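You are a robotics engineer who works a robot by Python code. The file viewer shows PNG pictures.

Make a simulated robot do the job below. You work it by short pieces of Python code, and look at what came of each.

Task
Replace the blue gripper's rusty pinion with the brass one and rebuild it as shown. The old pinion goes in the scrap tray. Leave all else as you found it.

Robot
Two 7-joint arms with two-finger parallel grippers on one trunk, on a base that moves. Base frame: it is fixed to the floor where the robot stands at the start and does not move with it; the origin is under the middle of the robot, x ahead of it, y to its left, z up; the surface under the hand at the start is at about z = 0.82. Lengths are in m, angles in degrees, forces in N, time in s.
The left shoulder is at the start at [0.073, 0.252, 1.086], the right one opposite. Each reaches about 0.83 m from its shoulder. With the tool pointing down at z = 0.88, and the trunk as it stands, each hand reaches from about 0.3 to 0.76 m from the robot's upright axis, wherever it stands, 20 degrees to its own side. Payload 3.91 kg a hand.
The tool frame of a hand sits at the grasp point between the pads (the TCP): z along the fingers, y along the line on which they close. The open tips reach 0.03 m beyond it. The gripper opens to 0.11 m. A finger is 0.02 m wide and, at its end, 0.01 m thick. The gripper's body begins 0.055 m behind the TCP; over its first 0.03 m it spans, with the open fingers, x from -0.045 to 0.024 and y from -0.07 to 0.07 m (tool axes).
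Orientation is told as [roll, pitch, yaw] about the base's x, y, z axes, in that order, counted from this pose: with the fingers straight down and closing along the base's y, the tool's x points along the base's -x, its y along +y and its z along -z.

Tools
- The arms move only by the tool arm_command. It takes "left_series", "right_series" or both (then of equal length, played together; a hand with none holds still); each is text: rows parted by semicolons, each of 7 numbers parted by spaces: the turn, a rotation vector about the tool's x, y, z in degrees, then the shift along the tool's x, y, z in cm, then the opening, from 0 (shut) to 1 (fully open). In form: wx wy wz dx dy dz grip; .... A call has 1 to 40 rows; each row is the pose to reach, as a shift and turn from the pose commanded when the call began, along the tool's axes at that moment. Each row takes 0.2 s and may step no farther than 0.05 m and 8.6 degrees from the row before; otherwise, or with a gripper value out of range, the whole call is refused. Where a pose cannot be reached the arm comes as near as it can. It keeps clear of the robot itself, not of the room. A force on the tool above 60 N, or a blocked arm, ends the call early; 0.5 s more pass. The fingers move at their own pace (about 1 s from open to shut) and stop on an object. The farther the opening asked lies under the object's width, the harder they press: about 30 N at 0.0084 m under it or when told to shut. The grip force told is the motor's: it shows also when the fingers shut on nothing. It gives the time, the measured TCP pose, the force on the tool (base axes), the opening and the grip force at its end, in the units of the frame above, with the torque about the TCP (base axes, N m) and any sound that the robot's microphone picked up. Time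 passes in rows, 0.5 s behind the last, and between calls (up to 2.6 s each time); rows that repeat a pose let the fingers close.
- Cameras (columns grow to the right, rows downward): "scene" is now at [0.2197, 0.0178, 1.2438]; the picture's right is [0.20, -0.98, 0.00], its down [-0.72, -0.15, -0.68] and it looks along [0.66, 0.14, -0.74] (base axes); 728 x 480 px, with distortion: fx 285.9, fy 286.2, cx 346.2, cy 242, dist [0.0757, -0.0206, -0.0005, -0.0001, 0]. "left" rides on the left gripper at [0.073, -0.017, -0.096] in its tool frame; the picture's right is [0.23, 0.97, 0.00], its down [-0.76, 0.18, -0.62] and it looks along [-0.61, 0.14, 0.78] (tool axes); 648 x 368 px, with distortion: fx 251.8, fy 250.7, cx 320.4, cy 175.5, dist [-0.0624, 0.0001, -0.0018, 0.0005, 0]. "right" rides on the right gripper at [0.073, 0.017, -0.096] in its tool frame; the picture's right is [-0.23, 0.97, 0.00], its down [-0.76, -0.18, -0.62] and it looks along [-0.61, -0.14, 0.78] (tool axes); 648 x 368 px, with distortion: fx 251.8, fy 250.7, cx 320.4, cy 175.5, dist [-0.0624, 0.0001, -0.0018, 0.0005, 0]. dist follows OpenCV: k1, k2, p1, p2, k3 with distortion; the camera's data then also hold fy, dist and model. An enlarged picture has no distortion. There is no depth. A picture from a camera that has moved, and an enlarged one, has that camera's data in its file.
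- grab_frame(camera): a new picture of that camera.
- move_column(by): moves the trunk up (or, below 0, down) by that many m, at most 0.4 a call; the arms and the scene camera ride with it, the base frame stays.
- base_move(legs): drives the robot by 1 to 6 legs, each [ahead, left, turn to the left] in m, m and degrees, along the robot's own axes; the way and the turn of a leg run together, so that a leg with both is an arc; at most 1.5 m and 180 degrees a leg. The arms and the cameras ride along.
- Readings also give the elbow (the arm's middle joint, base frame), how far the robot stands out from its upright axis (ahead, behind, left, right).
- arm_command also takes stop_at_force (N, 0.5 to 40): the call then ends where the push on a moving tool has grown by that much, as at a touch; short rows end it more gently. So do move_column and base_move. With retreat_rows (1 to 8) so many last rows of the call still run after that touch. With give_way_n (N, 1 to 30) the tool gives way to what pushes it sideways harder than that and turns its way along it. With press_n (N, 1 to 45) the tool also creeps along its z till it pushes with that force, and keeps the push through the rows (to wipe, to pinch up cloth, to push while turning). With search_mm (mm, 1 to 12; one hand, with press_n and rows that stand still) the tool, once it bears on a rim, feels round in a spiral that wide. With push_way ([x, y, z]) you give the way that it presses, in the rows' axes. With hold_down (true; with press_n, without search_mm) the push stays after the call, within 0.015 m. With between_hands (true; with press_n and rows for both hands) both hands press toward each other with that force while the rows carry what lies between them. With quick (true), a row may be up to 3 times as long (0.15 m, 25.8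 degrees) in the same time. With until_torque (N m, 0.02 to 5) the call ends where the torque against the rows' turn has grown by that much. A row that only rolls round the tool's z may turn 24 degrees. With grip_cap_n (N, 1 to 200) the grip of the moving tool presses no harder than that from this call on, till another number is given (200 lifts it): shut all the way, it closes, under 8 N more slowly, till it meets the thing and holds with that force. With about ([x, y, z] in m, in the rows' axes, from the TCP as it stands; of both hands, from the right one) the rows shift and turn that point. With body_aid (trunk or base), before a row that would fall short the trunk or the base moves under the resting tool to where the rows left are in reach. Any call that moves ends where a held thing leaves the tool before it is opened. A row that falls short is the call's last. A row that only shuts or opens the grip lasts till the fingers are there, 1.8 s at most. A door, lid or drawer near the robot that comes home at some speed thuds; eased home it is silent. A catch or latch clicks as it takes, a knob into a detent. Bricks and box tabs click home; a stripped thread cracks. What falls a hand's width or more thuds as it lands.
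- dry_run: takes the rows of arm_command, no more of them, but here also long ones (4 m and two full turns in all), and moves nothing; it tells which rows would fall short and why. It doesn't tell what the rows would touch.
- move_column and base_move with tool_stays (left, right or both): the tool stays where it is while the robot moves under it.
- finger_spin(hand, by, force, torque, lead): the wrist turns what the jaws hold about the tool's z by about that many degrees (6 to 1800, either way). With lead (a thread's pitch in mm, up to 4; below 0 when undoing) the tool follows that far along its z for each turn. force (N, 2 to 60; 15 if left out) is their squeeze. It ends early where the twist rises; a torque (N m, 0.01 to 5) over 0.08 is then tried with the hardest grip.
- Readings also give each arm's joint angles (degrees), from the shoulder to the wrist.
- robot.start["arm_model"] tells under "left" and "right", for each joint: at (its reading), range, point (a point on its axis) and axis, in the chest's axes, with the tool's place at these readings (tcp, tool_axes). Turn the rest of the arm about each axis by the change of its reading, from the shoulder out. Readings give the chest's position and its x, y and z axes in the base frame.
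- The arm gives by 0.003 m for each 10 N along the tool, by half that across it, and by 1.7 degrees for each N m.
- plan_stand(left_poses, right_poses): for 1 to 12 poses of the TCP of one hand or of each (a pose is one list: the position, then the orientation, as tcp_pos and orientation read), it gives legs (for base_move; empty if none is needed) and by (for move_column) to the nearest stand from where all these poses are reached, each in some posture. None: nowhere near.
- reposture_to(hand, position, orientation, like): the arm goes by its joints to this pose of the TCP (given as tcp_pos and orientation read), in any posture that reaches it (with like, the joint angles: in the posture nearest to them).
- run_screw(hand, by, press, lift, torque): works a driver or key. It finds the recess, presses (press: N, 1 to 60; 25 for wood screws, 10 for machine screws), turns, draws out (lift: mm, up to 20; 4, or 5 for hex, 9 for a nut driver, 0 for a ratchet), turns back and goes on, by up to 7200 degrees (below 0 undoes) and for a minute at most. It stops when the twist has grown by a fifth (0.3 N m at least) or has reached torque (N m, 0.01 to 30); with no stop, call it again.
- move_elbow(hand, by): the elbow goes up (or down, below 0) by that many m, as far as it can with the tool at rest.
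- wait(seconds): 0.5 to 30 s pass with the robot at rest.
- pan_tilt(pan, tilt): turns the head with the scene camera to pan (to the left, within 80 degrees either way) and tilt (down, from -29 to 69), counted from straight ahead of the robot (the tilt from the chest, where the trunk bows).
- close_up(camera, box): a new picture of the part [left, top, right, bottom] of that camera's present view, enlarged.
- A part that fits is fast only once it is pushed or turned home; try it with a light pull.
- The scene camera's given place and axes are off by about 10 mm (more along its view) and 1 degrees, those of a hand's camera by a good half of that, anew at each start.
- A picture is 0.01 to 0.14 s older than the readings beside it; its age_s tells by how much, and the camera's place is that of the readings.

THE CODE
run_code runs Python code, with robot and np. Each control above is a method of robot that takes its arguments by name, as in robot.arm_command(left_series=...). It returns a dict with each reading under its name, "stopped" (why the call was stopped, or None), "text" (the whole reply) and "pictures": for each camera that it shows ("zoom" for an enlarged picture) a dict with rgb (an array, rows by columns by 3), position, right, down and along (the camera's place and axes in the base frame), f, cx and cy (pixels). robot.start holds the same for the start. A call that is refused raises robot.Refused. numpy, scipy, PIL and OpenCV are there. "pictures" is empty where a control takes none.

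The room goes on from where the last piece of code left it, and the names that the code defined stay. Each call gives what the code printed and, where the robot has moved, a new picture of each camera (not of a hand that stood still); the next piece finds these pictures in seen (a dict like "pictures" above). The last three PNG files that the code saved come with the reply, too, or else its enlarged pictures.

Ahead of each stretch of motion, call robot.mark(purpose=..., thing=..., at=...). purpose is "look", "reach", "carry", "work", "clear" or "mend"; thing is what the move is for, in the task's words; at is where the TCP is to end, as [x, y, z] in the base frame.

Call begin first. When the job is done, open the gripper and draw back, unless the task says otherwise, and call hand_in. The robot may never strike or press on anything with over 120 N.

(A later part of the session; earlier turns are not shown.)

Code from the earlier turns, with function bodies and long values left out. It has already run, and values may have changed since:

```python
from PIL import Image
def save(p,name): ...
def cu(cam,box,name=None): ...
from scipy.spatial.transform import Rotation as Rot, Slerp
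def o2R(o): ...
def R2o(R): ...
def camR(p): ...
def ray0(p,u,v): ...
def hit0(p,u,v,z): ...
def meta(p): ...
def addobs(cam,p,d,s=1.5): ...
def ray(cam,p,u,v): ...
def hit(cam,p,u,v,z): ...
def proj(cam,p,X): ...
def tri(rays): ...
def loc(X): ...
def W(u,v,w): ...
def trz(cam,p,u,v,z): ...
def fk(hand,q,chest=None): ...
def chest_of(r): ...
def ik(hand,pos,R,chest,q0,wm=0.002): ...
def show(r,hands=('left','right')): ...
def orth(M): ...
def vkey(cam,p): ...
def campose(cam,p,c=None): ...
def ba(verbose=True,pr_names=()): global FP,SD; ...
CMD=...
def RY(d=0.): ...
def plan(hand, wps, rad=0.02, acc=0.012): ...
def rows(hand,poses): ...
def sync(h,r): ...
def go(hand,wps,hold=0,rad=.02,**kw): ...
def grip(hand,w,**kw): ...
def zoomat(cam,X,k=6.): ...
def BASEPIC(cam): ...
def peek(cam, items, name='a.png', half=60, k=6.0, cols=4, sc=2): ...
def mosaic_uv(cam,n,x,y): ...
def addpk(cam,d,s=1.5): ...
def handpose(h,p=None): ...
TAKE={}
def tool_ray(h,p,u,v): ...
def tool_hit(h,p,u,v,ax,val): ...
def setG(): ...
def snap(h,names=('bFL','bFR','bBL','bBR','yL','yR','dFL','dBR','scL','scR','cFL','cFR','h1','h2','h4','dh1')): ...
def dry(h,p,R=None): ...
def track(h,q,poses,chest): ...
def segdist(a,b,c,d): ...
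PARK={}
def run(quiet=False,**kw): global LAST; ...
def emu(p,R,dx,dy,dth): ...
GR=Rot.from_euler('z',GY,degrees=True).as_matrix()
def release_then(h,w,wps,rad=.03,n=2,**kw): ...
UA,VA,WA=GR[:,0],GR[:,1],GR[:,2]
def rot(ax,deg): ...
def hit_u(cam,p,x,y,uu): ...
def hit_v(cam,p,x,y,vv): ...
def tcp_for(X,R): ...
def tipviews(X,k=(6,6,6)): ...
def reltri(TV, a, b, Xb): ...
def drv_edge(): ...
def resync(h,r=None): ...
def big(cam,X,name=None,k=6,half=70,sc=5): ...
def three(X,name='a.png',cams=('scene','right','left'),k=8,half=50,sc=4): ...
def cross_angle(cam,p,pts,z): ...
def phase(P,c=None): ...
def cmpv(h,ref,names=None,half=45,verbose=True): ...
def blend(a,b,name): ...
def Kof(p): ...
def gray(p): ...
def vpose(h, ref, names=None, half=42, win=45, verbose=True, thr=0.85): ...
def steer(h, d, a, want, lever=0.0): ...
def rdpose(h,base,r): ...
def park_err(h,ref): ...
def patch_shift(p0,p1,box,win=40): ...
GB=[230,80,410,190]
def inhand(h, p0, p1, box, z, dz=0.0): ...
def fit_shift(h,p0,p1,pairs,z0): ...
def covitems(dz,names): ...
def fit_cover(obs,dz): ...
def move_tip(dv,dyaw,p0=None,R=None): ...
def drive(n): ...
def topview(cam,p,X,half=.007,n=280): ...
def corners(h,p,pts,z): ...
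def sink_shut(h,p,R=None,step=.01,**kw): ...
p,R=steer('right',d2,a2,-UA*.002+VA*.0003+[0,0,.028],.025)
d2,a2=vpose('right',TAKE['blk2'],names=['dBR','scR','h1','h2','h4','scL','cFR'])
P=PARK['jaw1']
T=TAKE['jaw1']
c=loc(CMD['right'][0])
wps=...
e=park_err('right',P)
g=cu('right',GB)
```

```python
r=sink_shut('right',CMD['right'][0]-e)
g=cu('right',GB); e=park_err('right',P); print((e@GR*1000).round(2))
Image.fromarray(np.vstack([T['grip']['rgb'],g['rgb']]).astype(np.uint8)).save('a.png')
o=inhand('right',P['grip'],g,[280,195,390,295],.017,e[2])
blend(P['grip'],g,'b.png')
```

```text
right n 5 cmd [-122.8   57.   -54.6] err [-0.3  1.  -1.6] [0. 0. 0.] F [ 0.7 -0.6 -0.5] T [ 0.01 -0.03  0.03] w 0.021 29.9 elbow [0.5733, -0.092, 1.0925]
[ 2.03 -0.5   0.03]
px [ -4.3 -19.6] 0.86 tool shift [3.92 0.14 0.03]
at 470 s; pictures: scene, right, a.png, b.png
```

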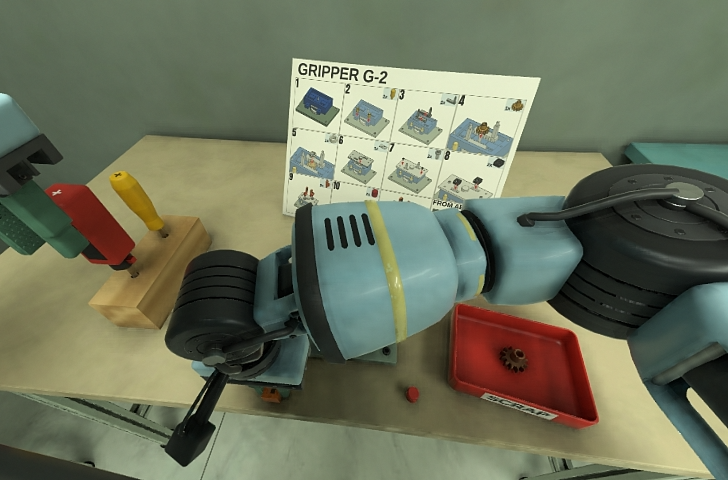

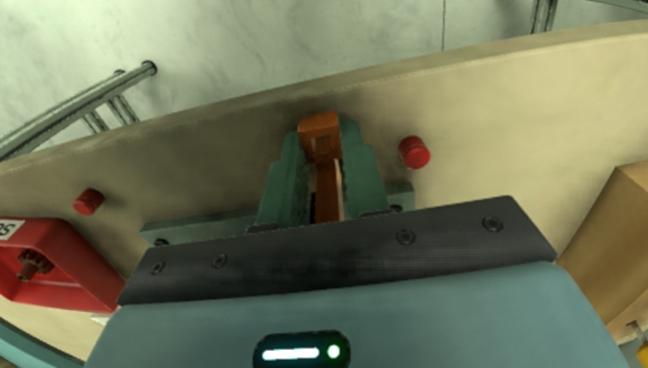

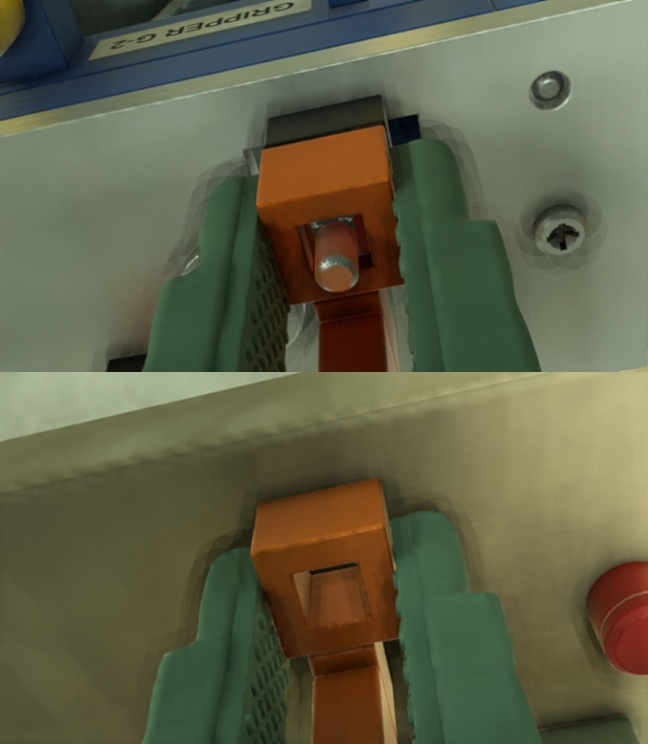

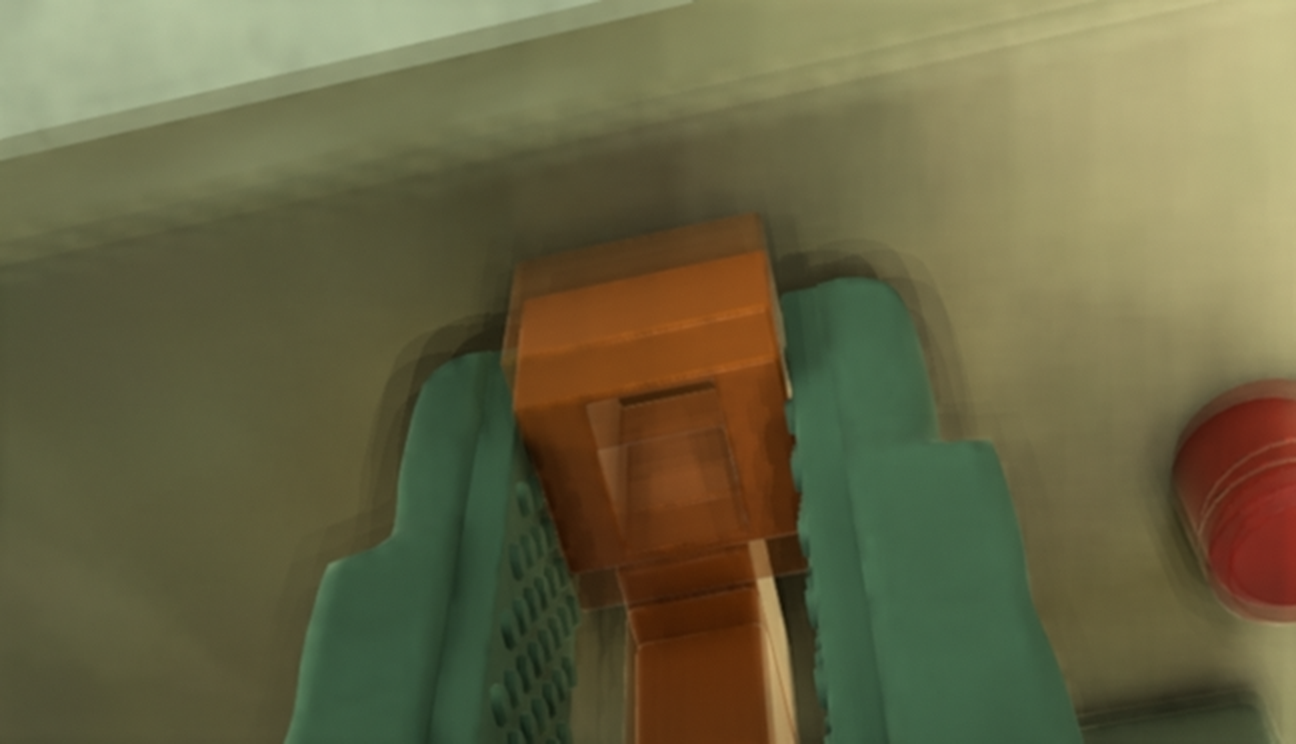

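```python
G_jaw1=g
nb=tool_hit('right',g,381,107,2,.0313); kb=tool_hit('right',TAKE['blk1']['grip'],387,139,2,.0305); jb=tool_hit('right',T['grip'],383,126,2,.0308)
print(nb,kb,jb)
corners('right',g,[(293,201),(359,191),(368,246),(305,256)],.0168)
print(tool_hit('right',T['grip'],336,274,2,.003),tool_hit('right',TAKE['blk1']['grip'],340,342,2,-.009))
robot.mark(purpose='carry',thing='second orange jaw onto its post',at=list(map(float,W(-21,24,48))))
c=loc(CMD['right'][0])
r=go('right',[(W(c[0],c[1],88),None,None,.045),(W(-27,26,93),None,None,.045),(W(-21,24,83),None,None,.012)],rad=.04)
NM=['bFL','bFR','yR','yL','dFL','scL','scR','cFL','cFR']
d,a=vpose('right',T,names=NM); d2,a2=vpose('right',TAKE['blk1'],names=NM)
g=cu('right',GB,'b.png')
o=three(W(-25.5,23.7,42),'a.png',cams=('scene','left'),k=6,half=90,sc=4)
```

```text
[16.8326 11.2127 31.3   ] [11.2243 11.1773 30.5   ] [13.6018 10.9331 30.8   ]
[[10.6, -5.2], [10.0, 5.7], [-0.6, 5.0], [-0.3, -5.8]] c [ 4.93 -0.07 16.8 ]
[4.4338 0.5679 3.    ] [ 0.8739  0.3167 -9.    ]
right n 10 cmd [-21.  24.  83.] err [ 1.5 -1.4  0.4] [-0.1  0.1  0. ] F [-0.6  0.1 -0.2] T [-0.   -0.01 -0.01] w 0.021 29.6 elbow [0.5787, -0.1243, 1.1558]
used ['bFL', 'bFR', 'yR', 'dFL', 'scL', 'scR', 'cFL'] res 2.0 | now-ref uvw [ 3.95 -3.45 34.84] deg [-0.03  0.19  0.02]
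used ['bFL', 'bFR', 'yL', 'yR', 'dFL', 'scL', 'scR'] res 1.7 | now-ref uvw [ 6.16 -2.5  48.42] deg [-0.1   0.26 -0.05]
at 473 s; pictures: scene, right, b.png, a.png
```

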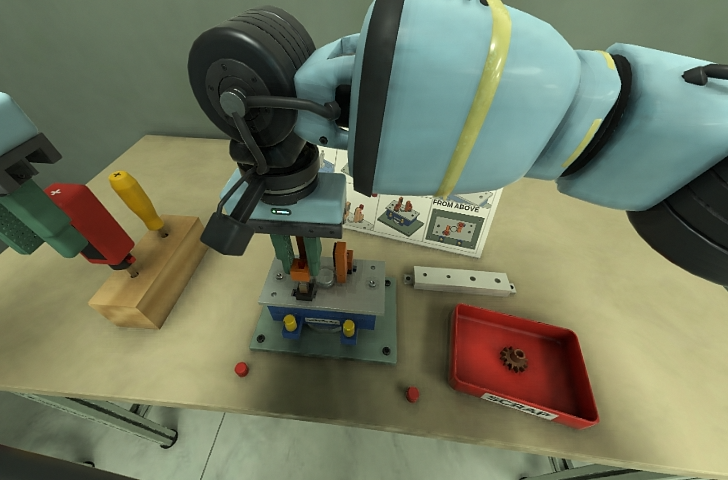

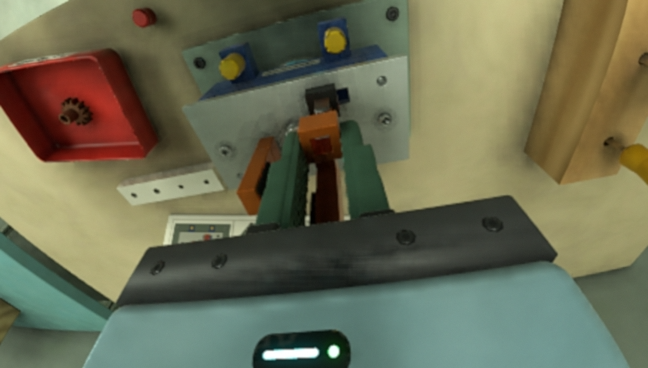

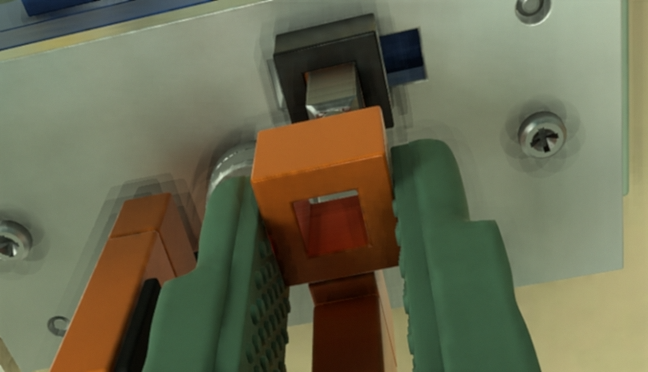

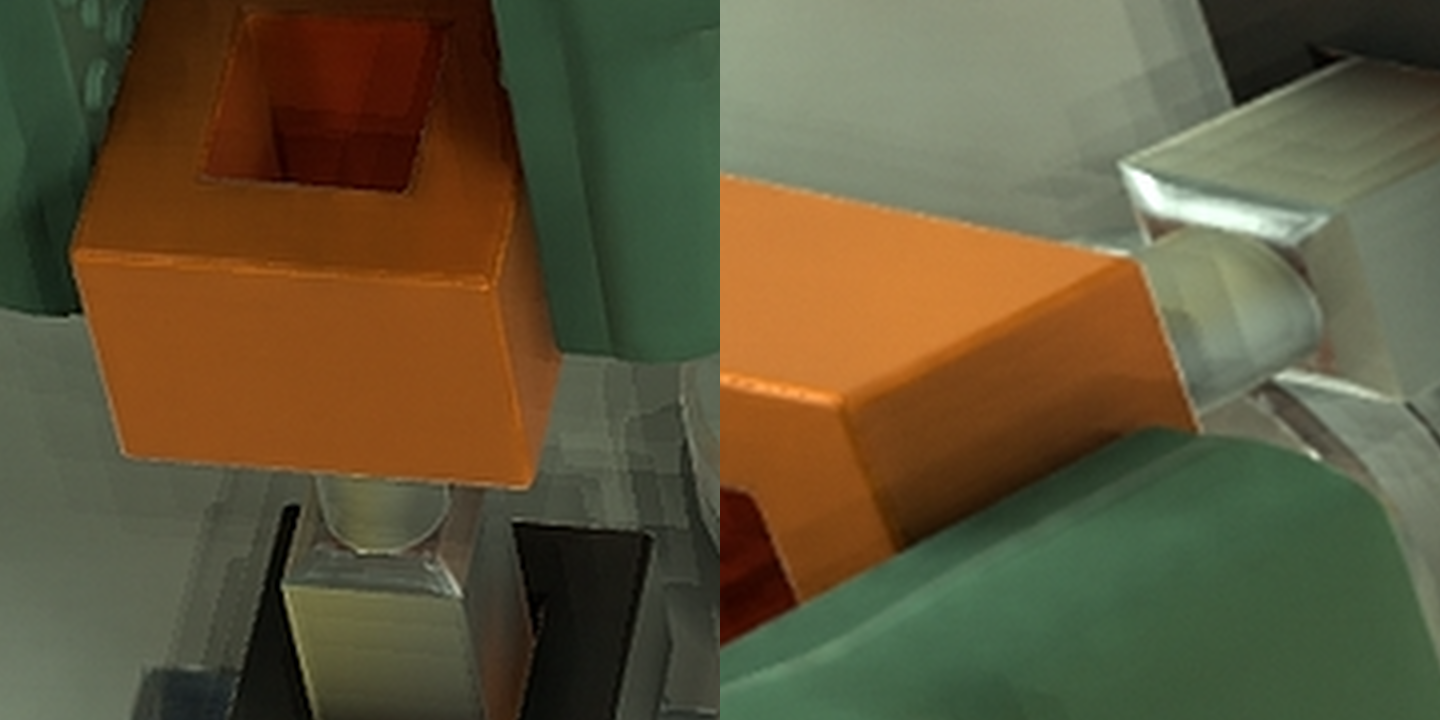

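```python
p,R=steer('right',d2,a2,UA*.0051-VA*.0012+[0,0,.044],.025)
r=go('right',[(p,R,None,.004),(p-WA*.025,None,None,.004),(p-WA*.033,None,None,.002)],rad=.002,stop_at_force=5)
d2,a2=vpose('right',TAKE['blk1'],names=NM)
g=cu('right',GB); Image.fromarray(np.vstack([T['grip']['rgb'],g['rgb']]).astype(np.uint8)).save('b.png')
o=three(W(-25.5,23.7,20),'a.png',cams=('scene','left'),k=6,half=90,sc=4)
```

```text
right n 12 cmd [-21.4  24.6  66.2] err [-0.5  0.5 -0.1] [ 0.  0. -0.] F [ 0.3 -0.4 -0.4] T [ 0.    0.   -0.02] w 0.021 30.4 elbow [0.5791, -0.1223, 1.142]
  >> ["stopped in row 7 (right hand): the force on the tool changed by as much as was asked; the commanded pose now lies on the row's line, as far along as the tool got"]
used ['bFL', 'bFR', 'yR', 'dFL', 'scL', 'scR', 'cFR'] res 3.5 | now-ref uvw [ 4.19 -0.33 30.78] deg [-0.02  0.14  0.  ]
at 475 s; pictures: scene, right, b.png, a.png
```

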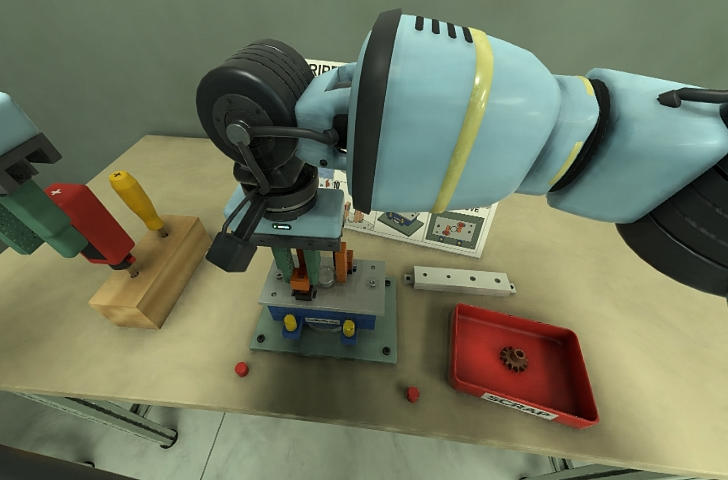

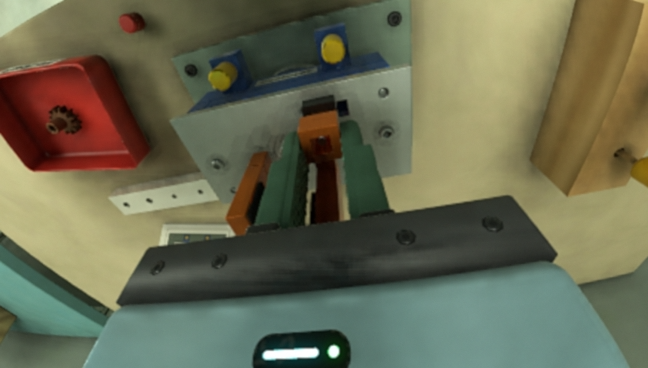

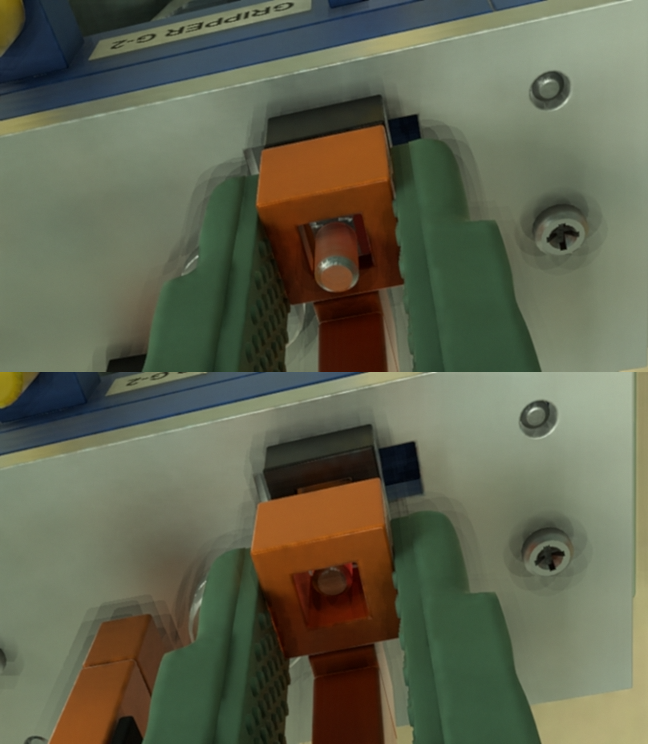

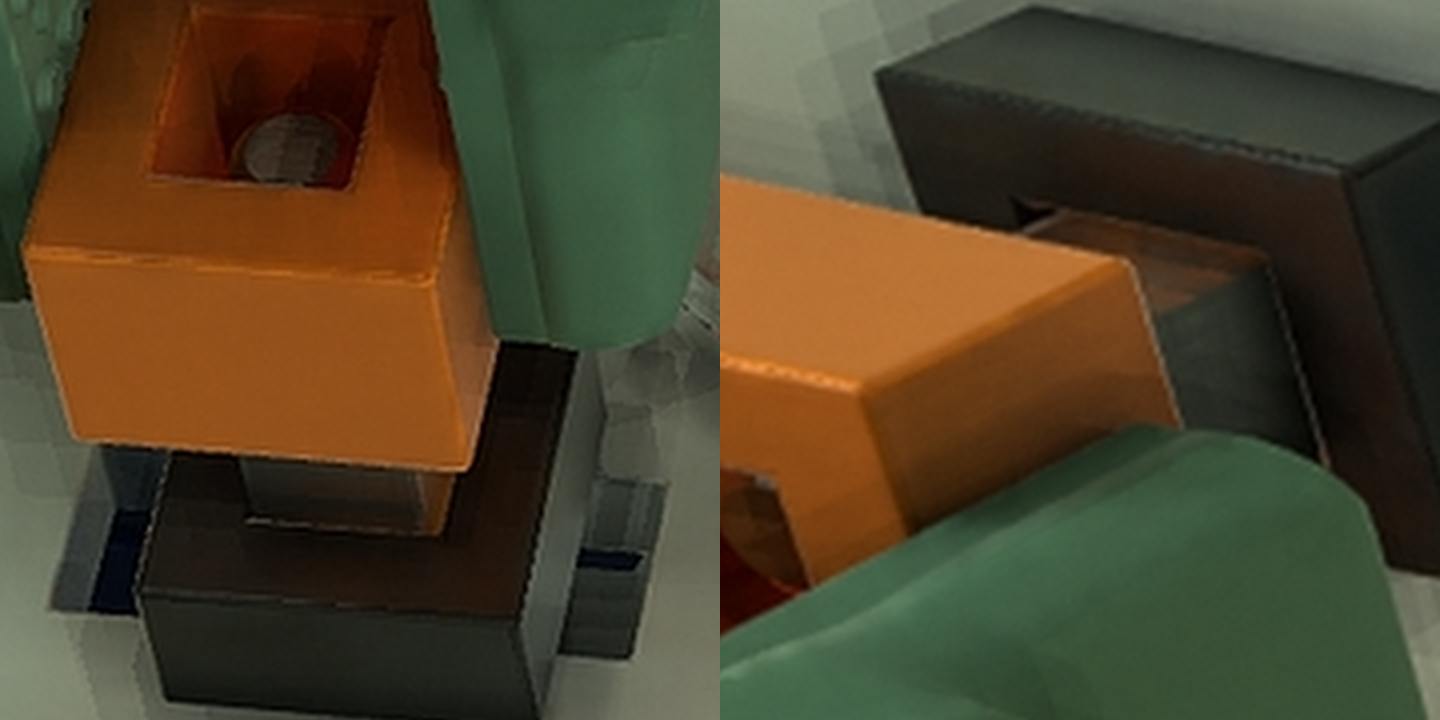

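```python
p,R=steer('right',d2,a2,UA*.0051-VA*.0010+[0,0,.0302],.025)
r=go('right',[(p,R,None,.001),(p-WA*.004,None,None,.002),(p-WA*.013,None,None,.004),(p-WA*.020,None,None,.002)],rad=.0005,stop_at_force=5)
d2,a2=vpose('right',TAKE['blk1'],names=NM)
g=cu('right',GB); Image.fromarray(np.vstack([T['grip']['rgb'],g['rgb']]).astype(np.uint8)).save('b.png')
o=three(W(-25.5,23.7,20),'a.png',cams=('scene','left'),k=6,half=90,sc=4)
```

```text
right n 10 cmd [-20.6  24.   48.7] err [-2.4  1.6 -0.2] [ 0.  0. -0.] F [ 0.7  0.2 -0.1] T [ 0.03 -0.02  0.01] w 0.021 30.0 elbow [0.5834, -0.1221, 1.1335]
  >> ["stopped in row 10 (right hand): the force on the tool changed by as much as was asked; the commanded pose now lies on the row's line, as far along as the tool got"]
used ['bFL', 'bFR', 'yL', 'yR', 'dFL', 'scL', 'scR', 'cFL', 'cFR'] res 4.5 | now-ref uvw [ 4.83 -0.1  14.3 ] deg [-0.05  0.04 -0.  ]
at 477 s; pictures: scene, right, b.png, a.png
```

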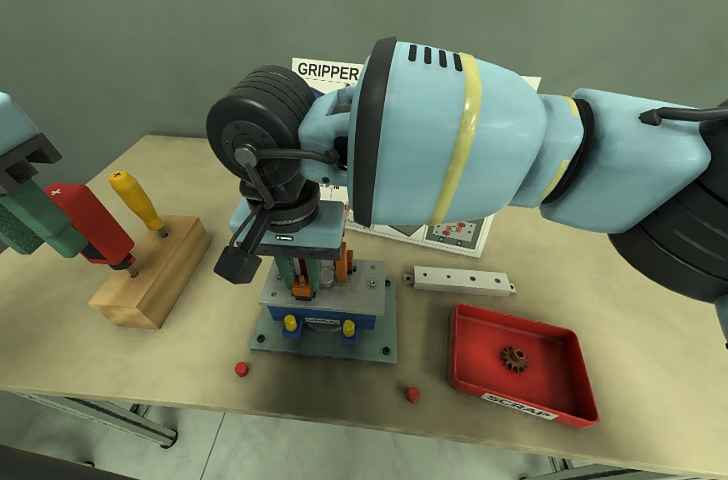

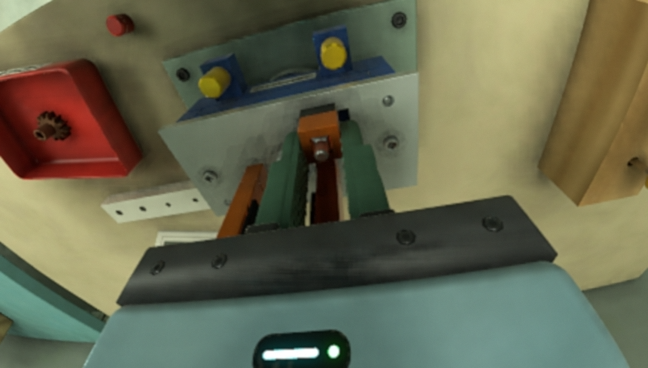

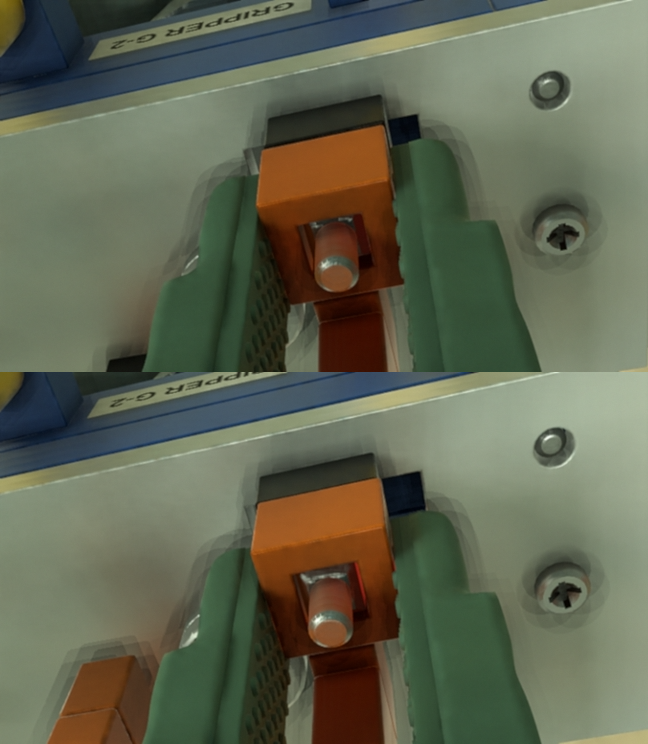

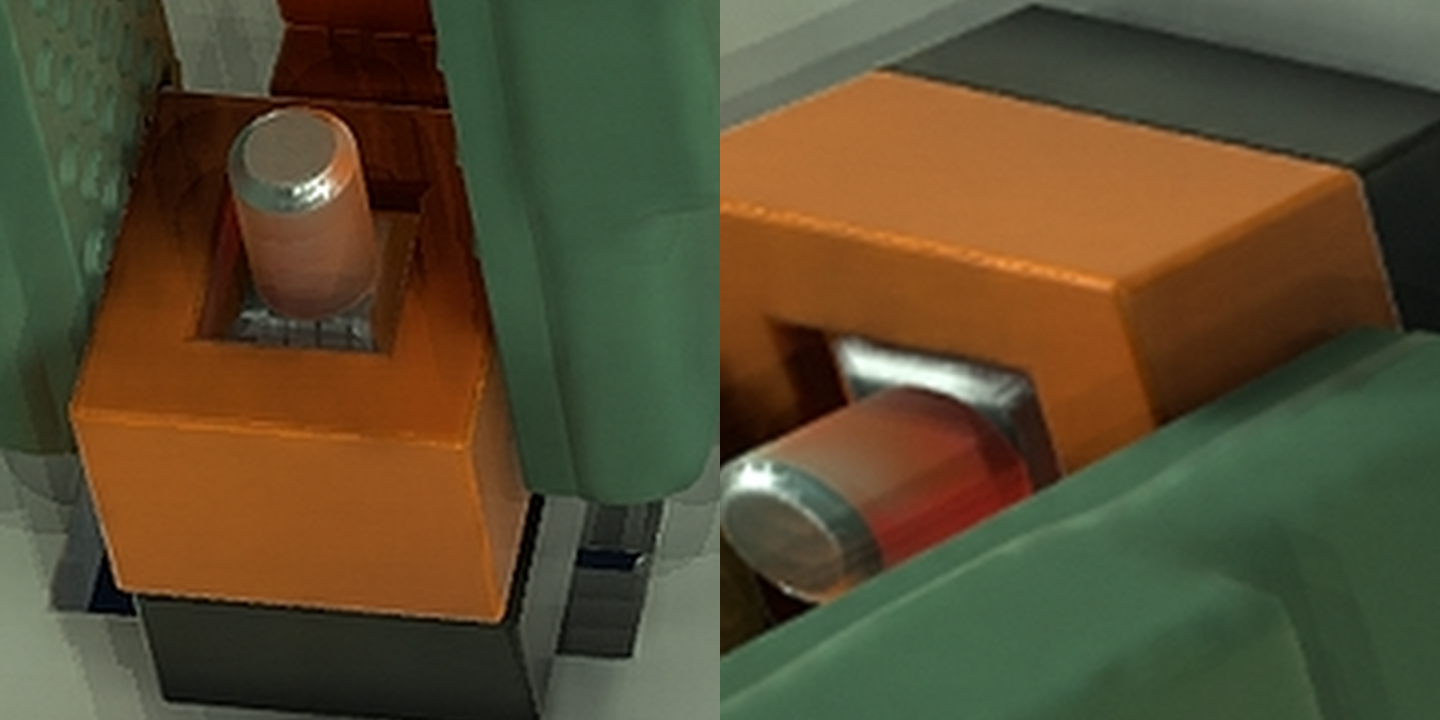

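```python
P=PARK['cap2']; T=TAKE['cap2']; print(loc(P['cmd'][0]),loc(T['cmd'][0]),list(T['z'].keys()))
print(np.degrees(Rot.from_matrix(P['cmd'][1]@RY().T).as_rotvec()).round(2),np.degrees(Rot.from_matrix(T['cmd'][1]@RY().T).as_rotvec()).round(2))
c=loc(CMD['right'][0])
wps=[(W(c[0],c[1],128),None,None,.04),(W(-112,-130,85),P['cmd'][1],.030,.045),(P['cmd'][0]+[0,0,.040],None,None,.04),(P['cmd'][0]+[0,0,.022],None,None,.012)]
robot.mark(purpose='reach',thing='red cap',at=list(map(float,P['cmd'][0])))
r=release_then('right',.032,wps,rad=.03)
e=park_err('right',P); print((e@GR*1000).round(2))
g=cu('right',GB)
Image.fromarray(np.vstack([P['grip']['rgb'],T['grip']['rgb'],g['rgb']]).astype(np.uint8)).save('a.png')
```

```text
[-112.     -130.      -56.7589] [ 26.2 -26.4  65.7] ['bBL', 'bBR', 'dBR', 'scL', 'scR', 'cFR', 'h1', 'h2', 'h4']
[0. 0. 0.] [0. 0. 0.]
right n 15 cmd [-112.  -130.   -34.8] err [-1.6  0.7  1.5] [ 0.2 -0.   0.1] F [ 0.2 -1.   0.5] T [0.   0.01 0.03] w 0.0301 0.0 elbow [0.6035, -0.283, 1.082]
[-1.85  0.45 23.17]
at 481 s; pictures: scene, right, a.png
```

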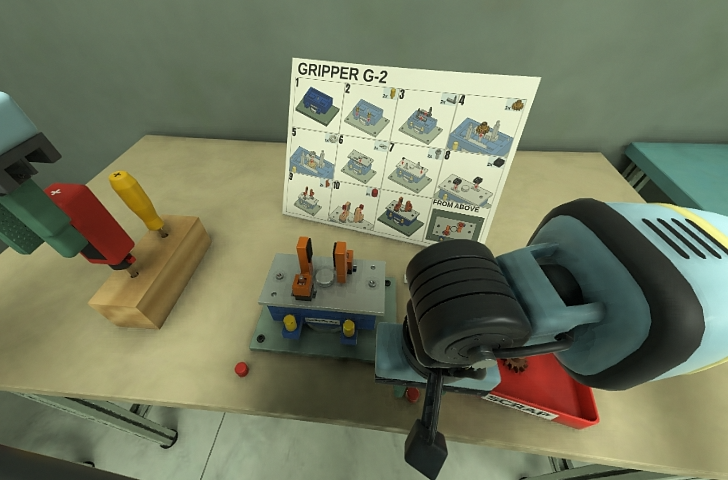

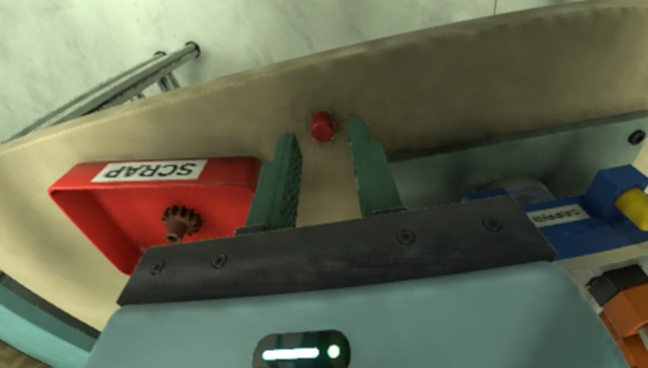

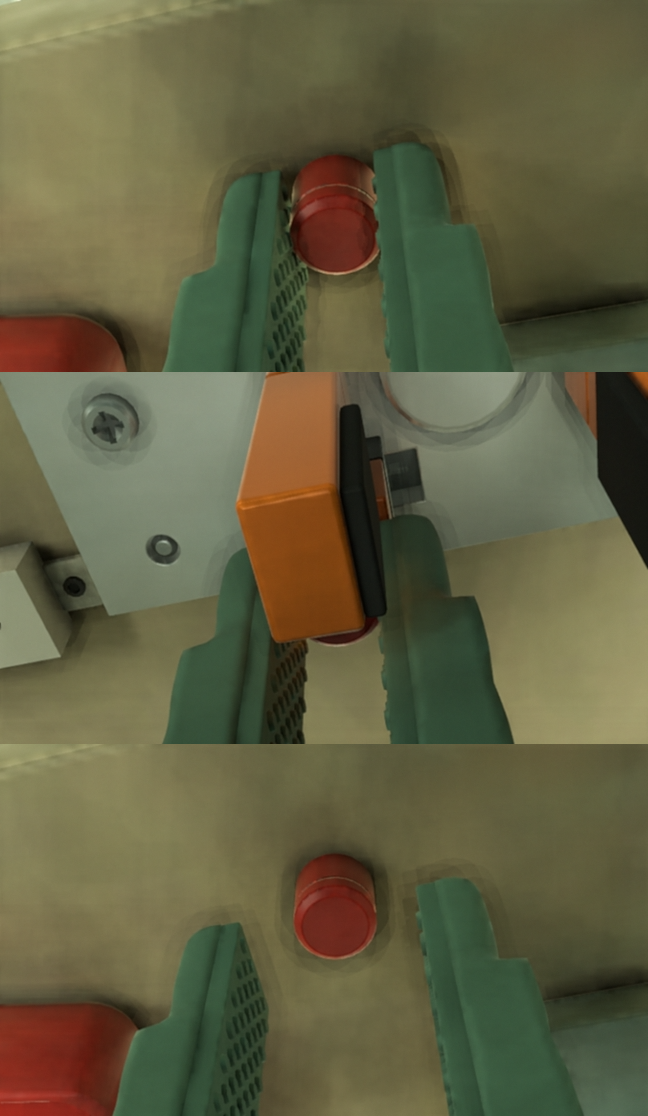

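```python
cu('scene',[280,165,440,240],'a.png'); cu('scene',[395,160,515,245],'b.png'); cu('scene',[250,225,400,345],'c.png')
```

```text
at 481 s; pictures: a.png, b.png, c.png
```

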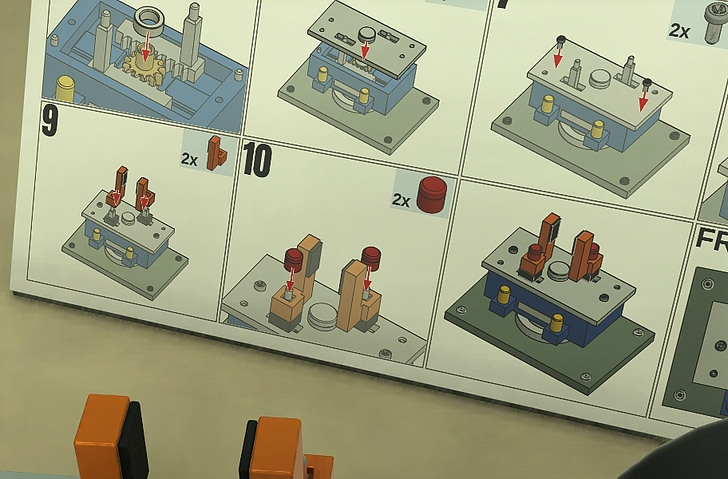

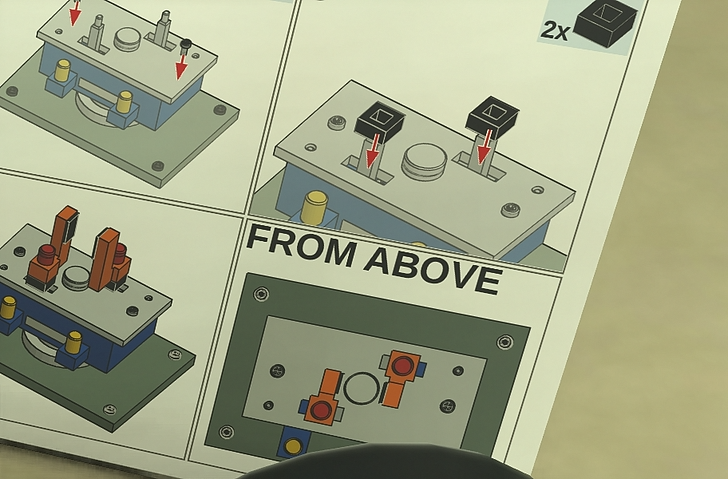

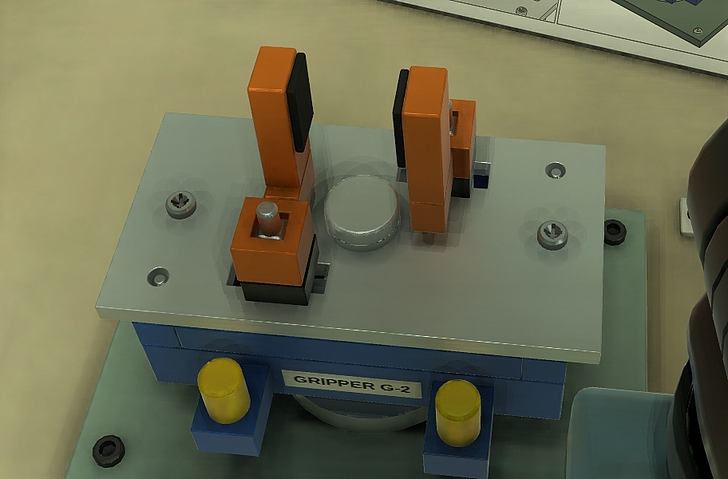

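```python
r=sink_shut('right',CMD['right'][0]-e*[1,1,1]-UA*.0004)
g=cu('right',GB); e=park_err('right',P); print((e@GR*1000).round(2))
Image.fromarray(np.vstack([P['grip']['rgb'],g['rgb']]).astype(np.uint8)).save('a.png')
o=inhand('right',P['grip'],g,[300,175,372,280],.021,e[2])
blend(P['grip'],g,'b.png')
```

```text
right n 4 cmd [-110.6 -130.4  -57.9] err [-0.2  1.9  0.7] [ 0.2 -0.   0.1] F [ 0.4  0.4 -0.2] T [ 0.02  0.   -0.03] w 0.0151 29.7 elbow [0.6003, -0.2832, 1.0704]
[ 0.22  1.37 -0.29]
px [-0.  -0.2] 0.98 tool shift [ 0.23  0.04 -0.29]
at 482 s; pictures: scene, right, a.png, b.png
```

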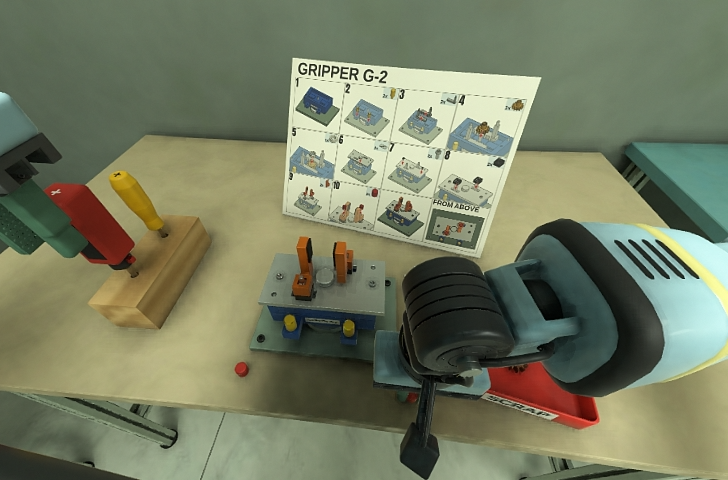

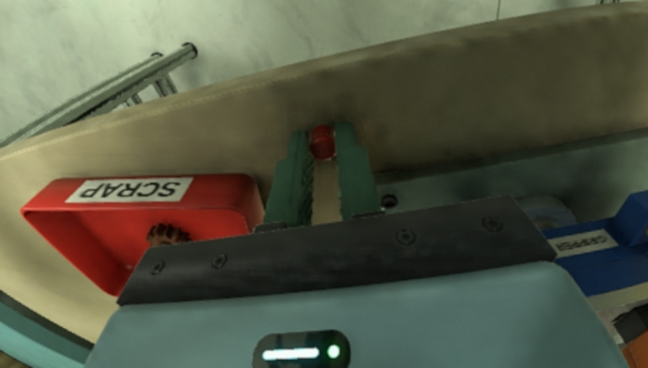

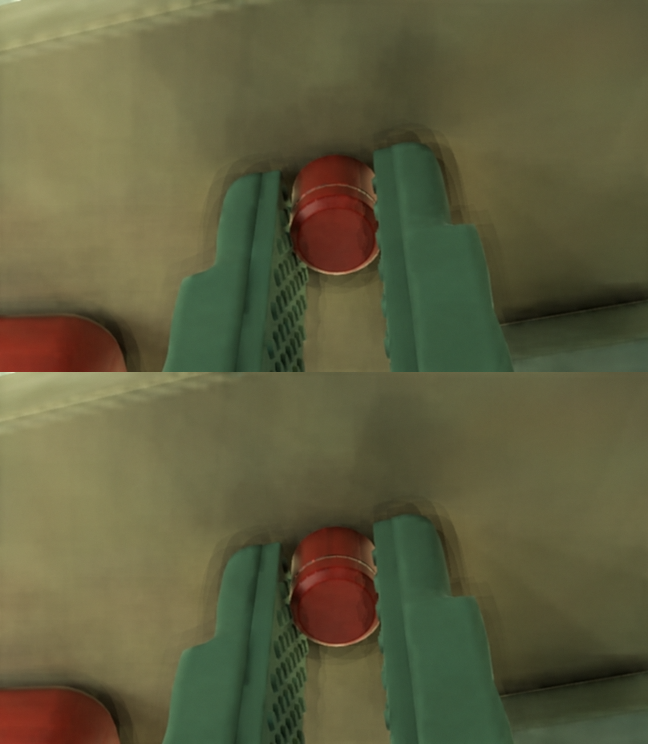

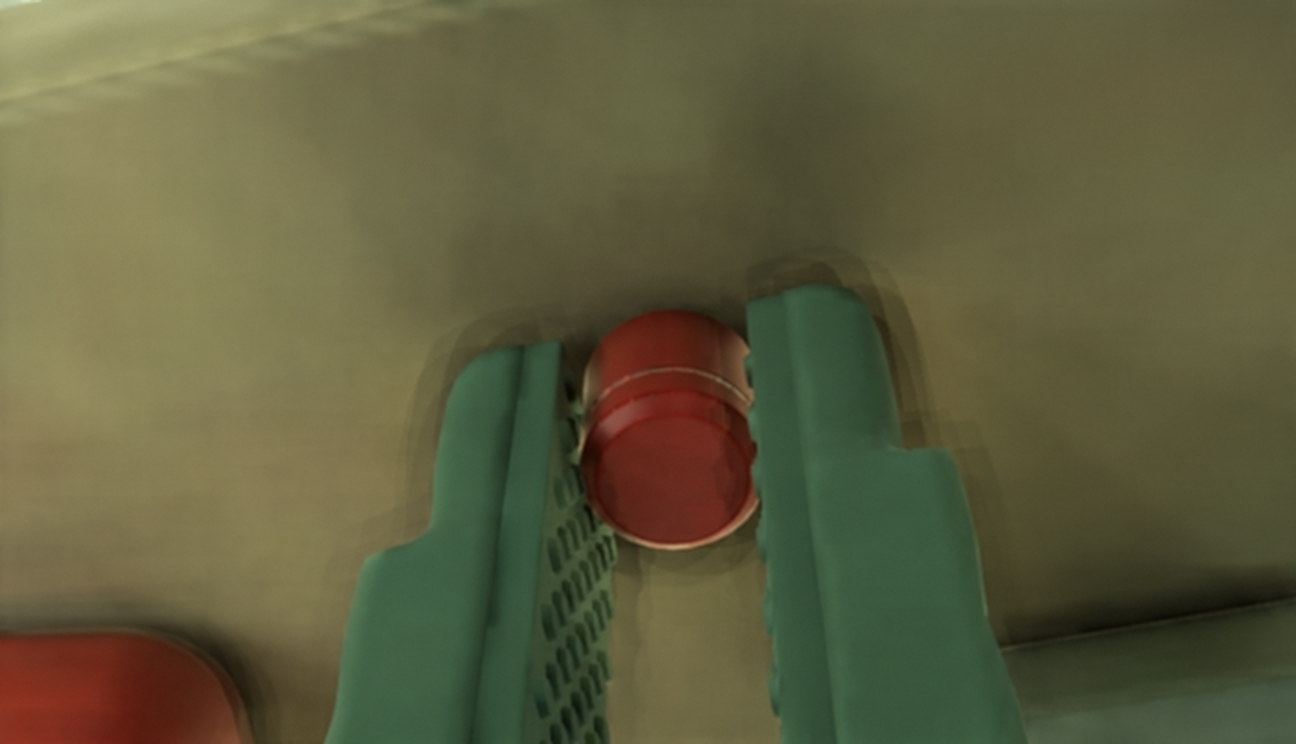

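```python
G_cap2=g
robot.mark(purpose='carry',thing='red cap onto its pin',at=list(map(float,W(26.2,-26.4,66))))
c=loc(CMD['right'][0])
r=go('right',[(W(c[0],c[1],80),None,None,.045),(W(28,-85,92),None,None,.045),(W(26.4,-26.6,90),None,None,.025),(W(26.4,-26.6,80),None,None,.008)],rad=.03)
NM2=['dBR','scR','h1','h2','h4','scL','cFR']
d,a=vpose('right',T,names=NM2); d2,a2=vpose('right',TAKE['blk2'],names=NM2)
g=cu('right',GB); Image.fromarray(np.vstack([T['grip']['rgb'],g['rgb']]).astype(np.uint8)).save('b.png')
o=three(W(24.5,-26.7,42),'a.png',cams=('scene','left'),k=6,half=90,sc=4)
```

```text
right n 13 cmd [ 26.4 -26.6  80. ] err [0.2 0.3 1.3] [ 0.2 -0.   0.1] F [-0.9 -0.4 -0.3] T [ 0.04  0.02 -0.01] w 0.0151 29.9 elbow [0.5898, -0.1592, 1.1448]
used ['dBR', 'scL', 'scR', 'cFR', 'h1', 'h2', 'h4'] res 2.1 | now-ref uvw [ 0.9   0.45 13.98] deg [ 0.35 -0.06  0.09]
used ['dBR', 'scR', 'h1', 'h2', 'h4'] res 1.1 | now-ref uvw [-1.42 -0.07 44.21] deg [0.03 0.01 0.08]
at 485 s; pictures: scene, right, b.png, a.png
```

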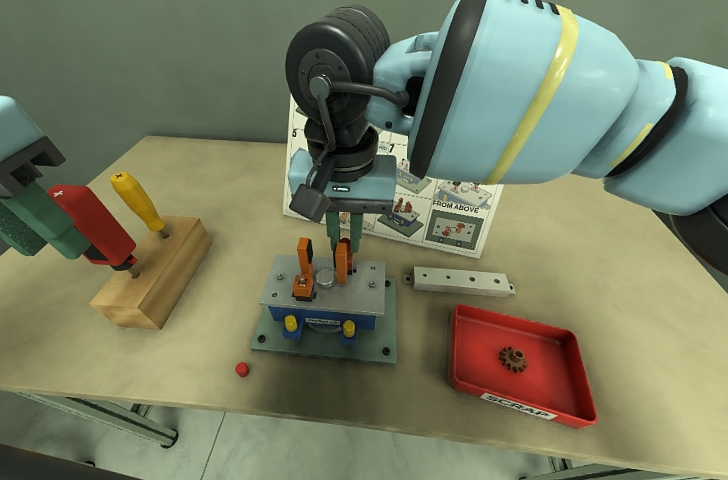

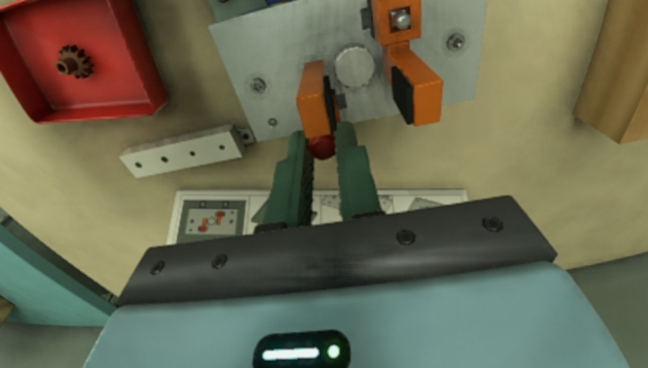

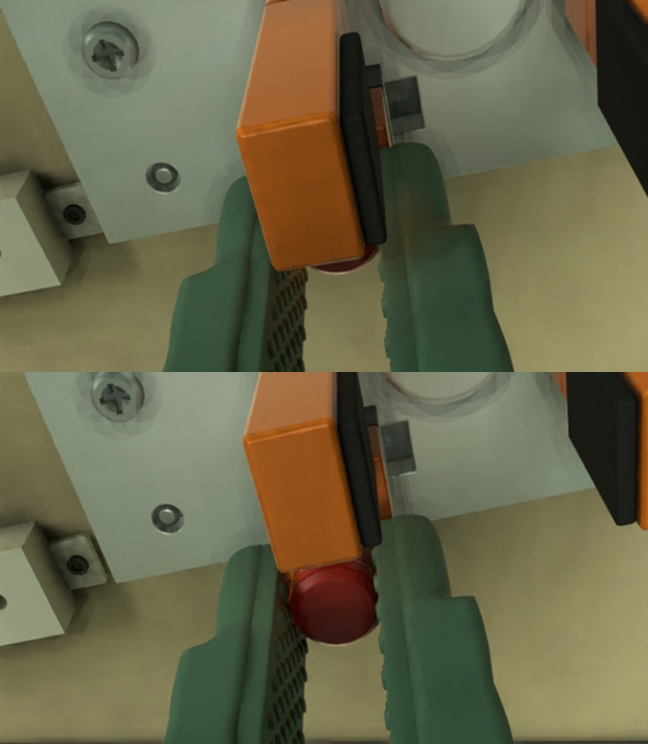

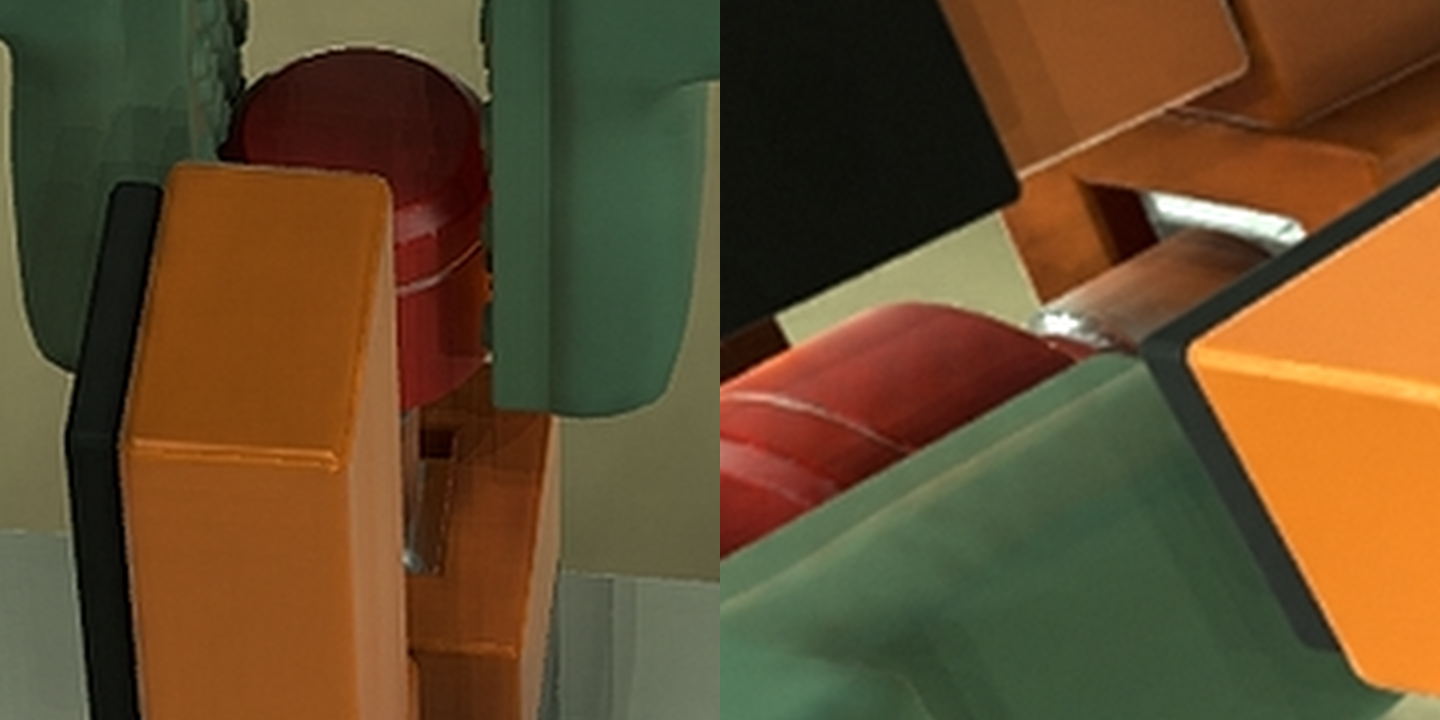

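```python
p=CMD['right'][0]-UA*.0006; R=CMD['right'][1]
r=go('right',[(p-WA*.001,R,None,.001),(p-WA*.013,None,None,.0015)],rad=.0005,stop_at_force=4)
d,a=vpose('right',T,names=NM2)
g=cu('right',GB); Image.fromarray(np.vstack([T['grip']['rgb'],g['rgb']]).astype(np.uint8)).save('b.png')
o=three(W(24.5,-26.7,42),'a.png',cams=('scene','left'),k=6,half=90,sc=4)
```

```text
right n 10 cmd [ 25.8 -26.6  67. ] err [-1.4 -0.1  0.8] [ 0.2 -0.   0.1] F [-0.5  0.4  1. ] T [ 0.01  0.02 -0.01] w 0.0151 30.0 elbow [0.5926, -0.1633, 1.1382]
used ['dBR', 'scL', 'scR', 'cFR', 'h1', 'h2', 'h4'] res 2.6 | now-ref uvw [-0.57  0.82  1.39] deg [ 0.35 -0.03  0.14]
at 488 s; pictures: scene, right, b.png, a.png
```

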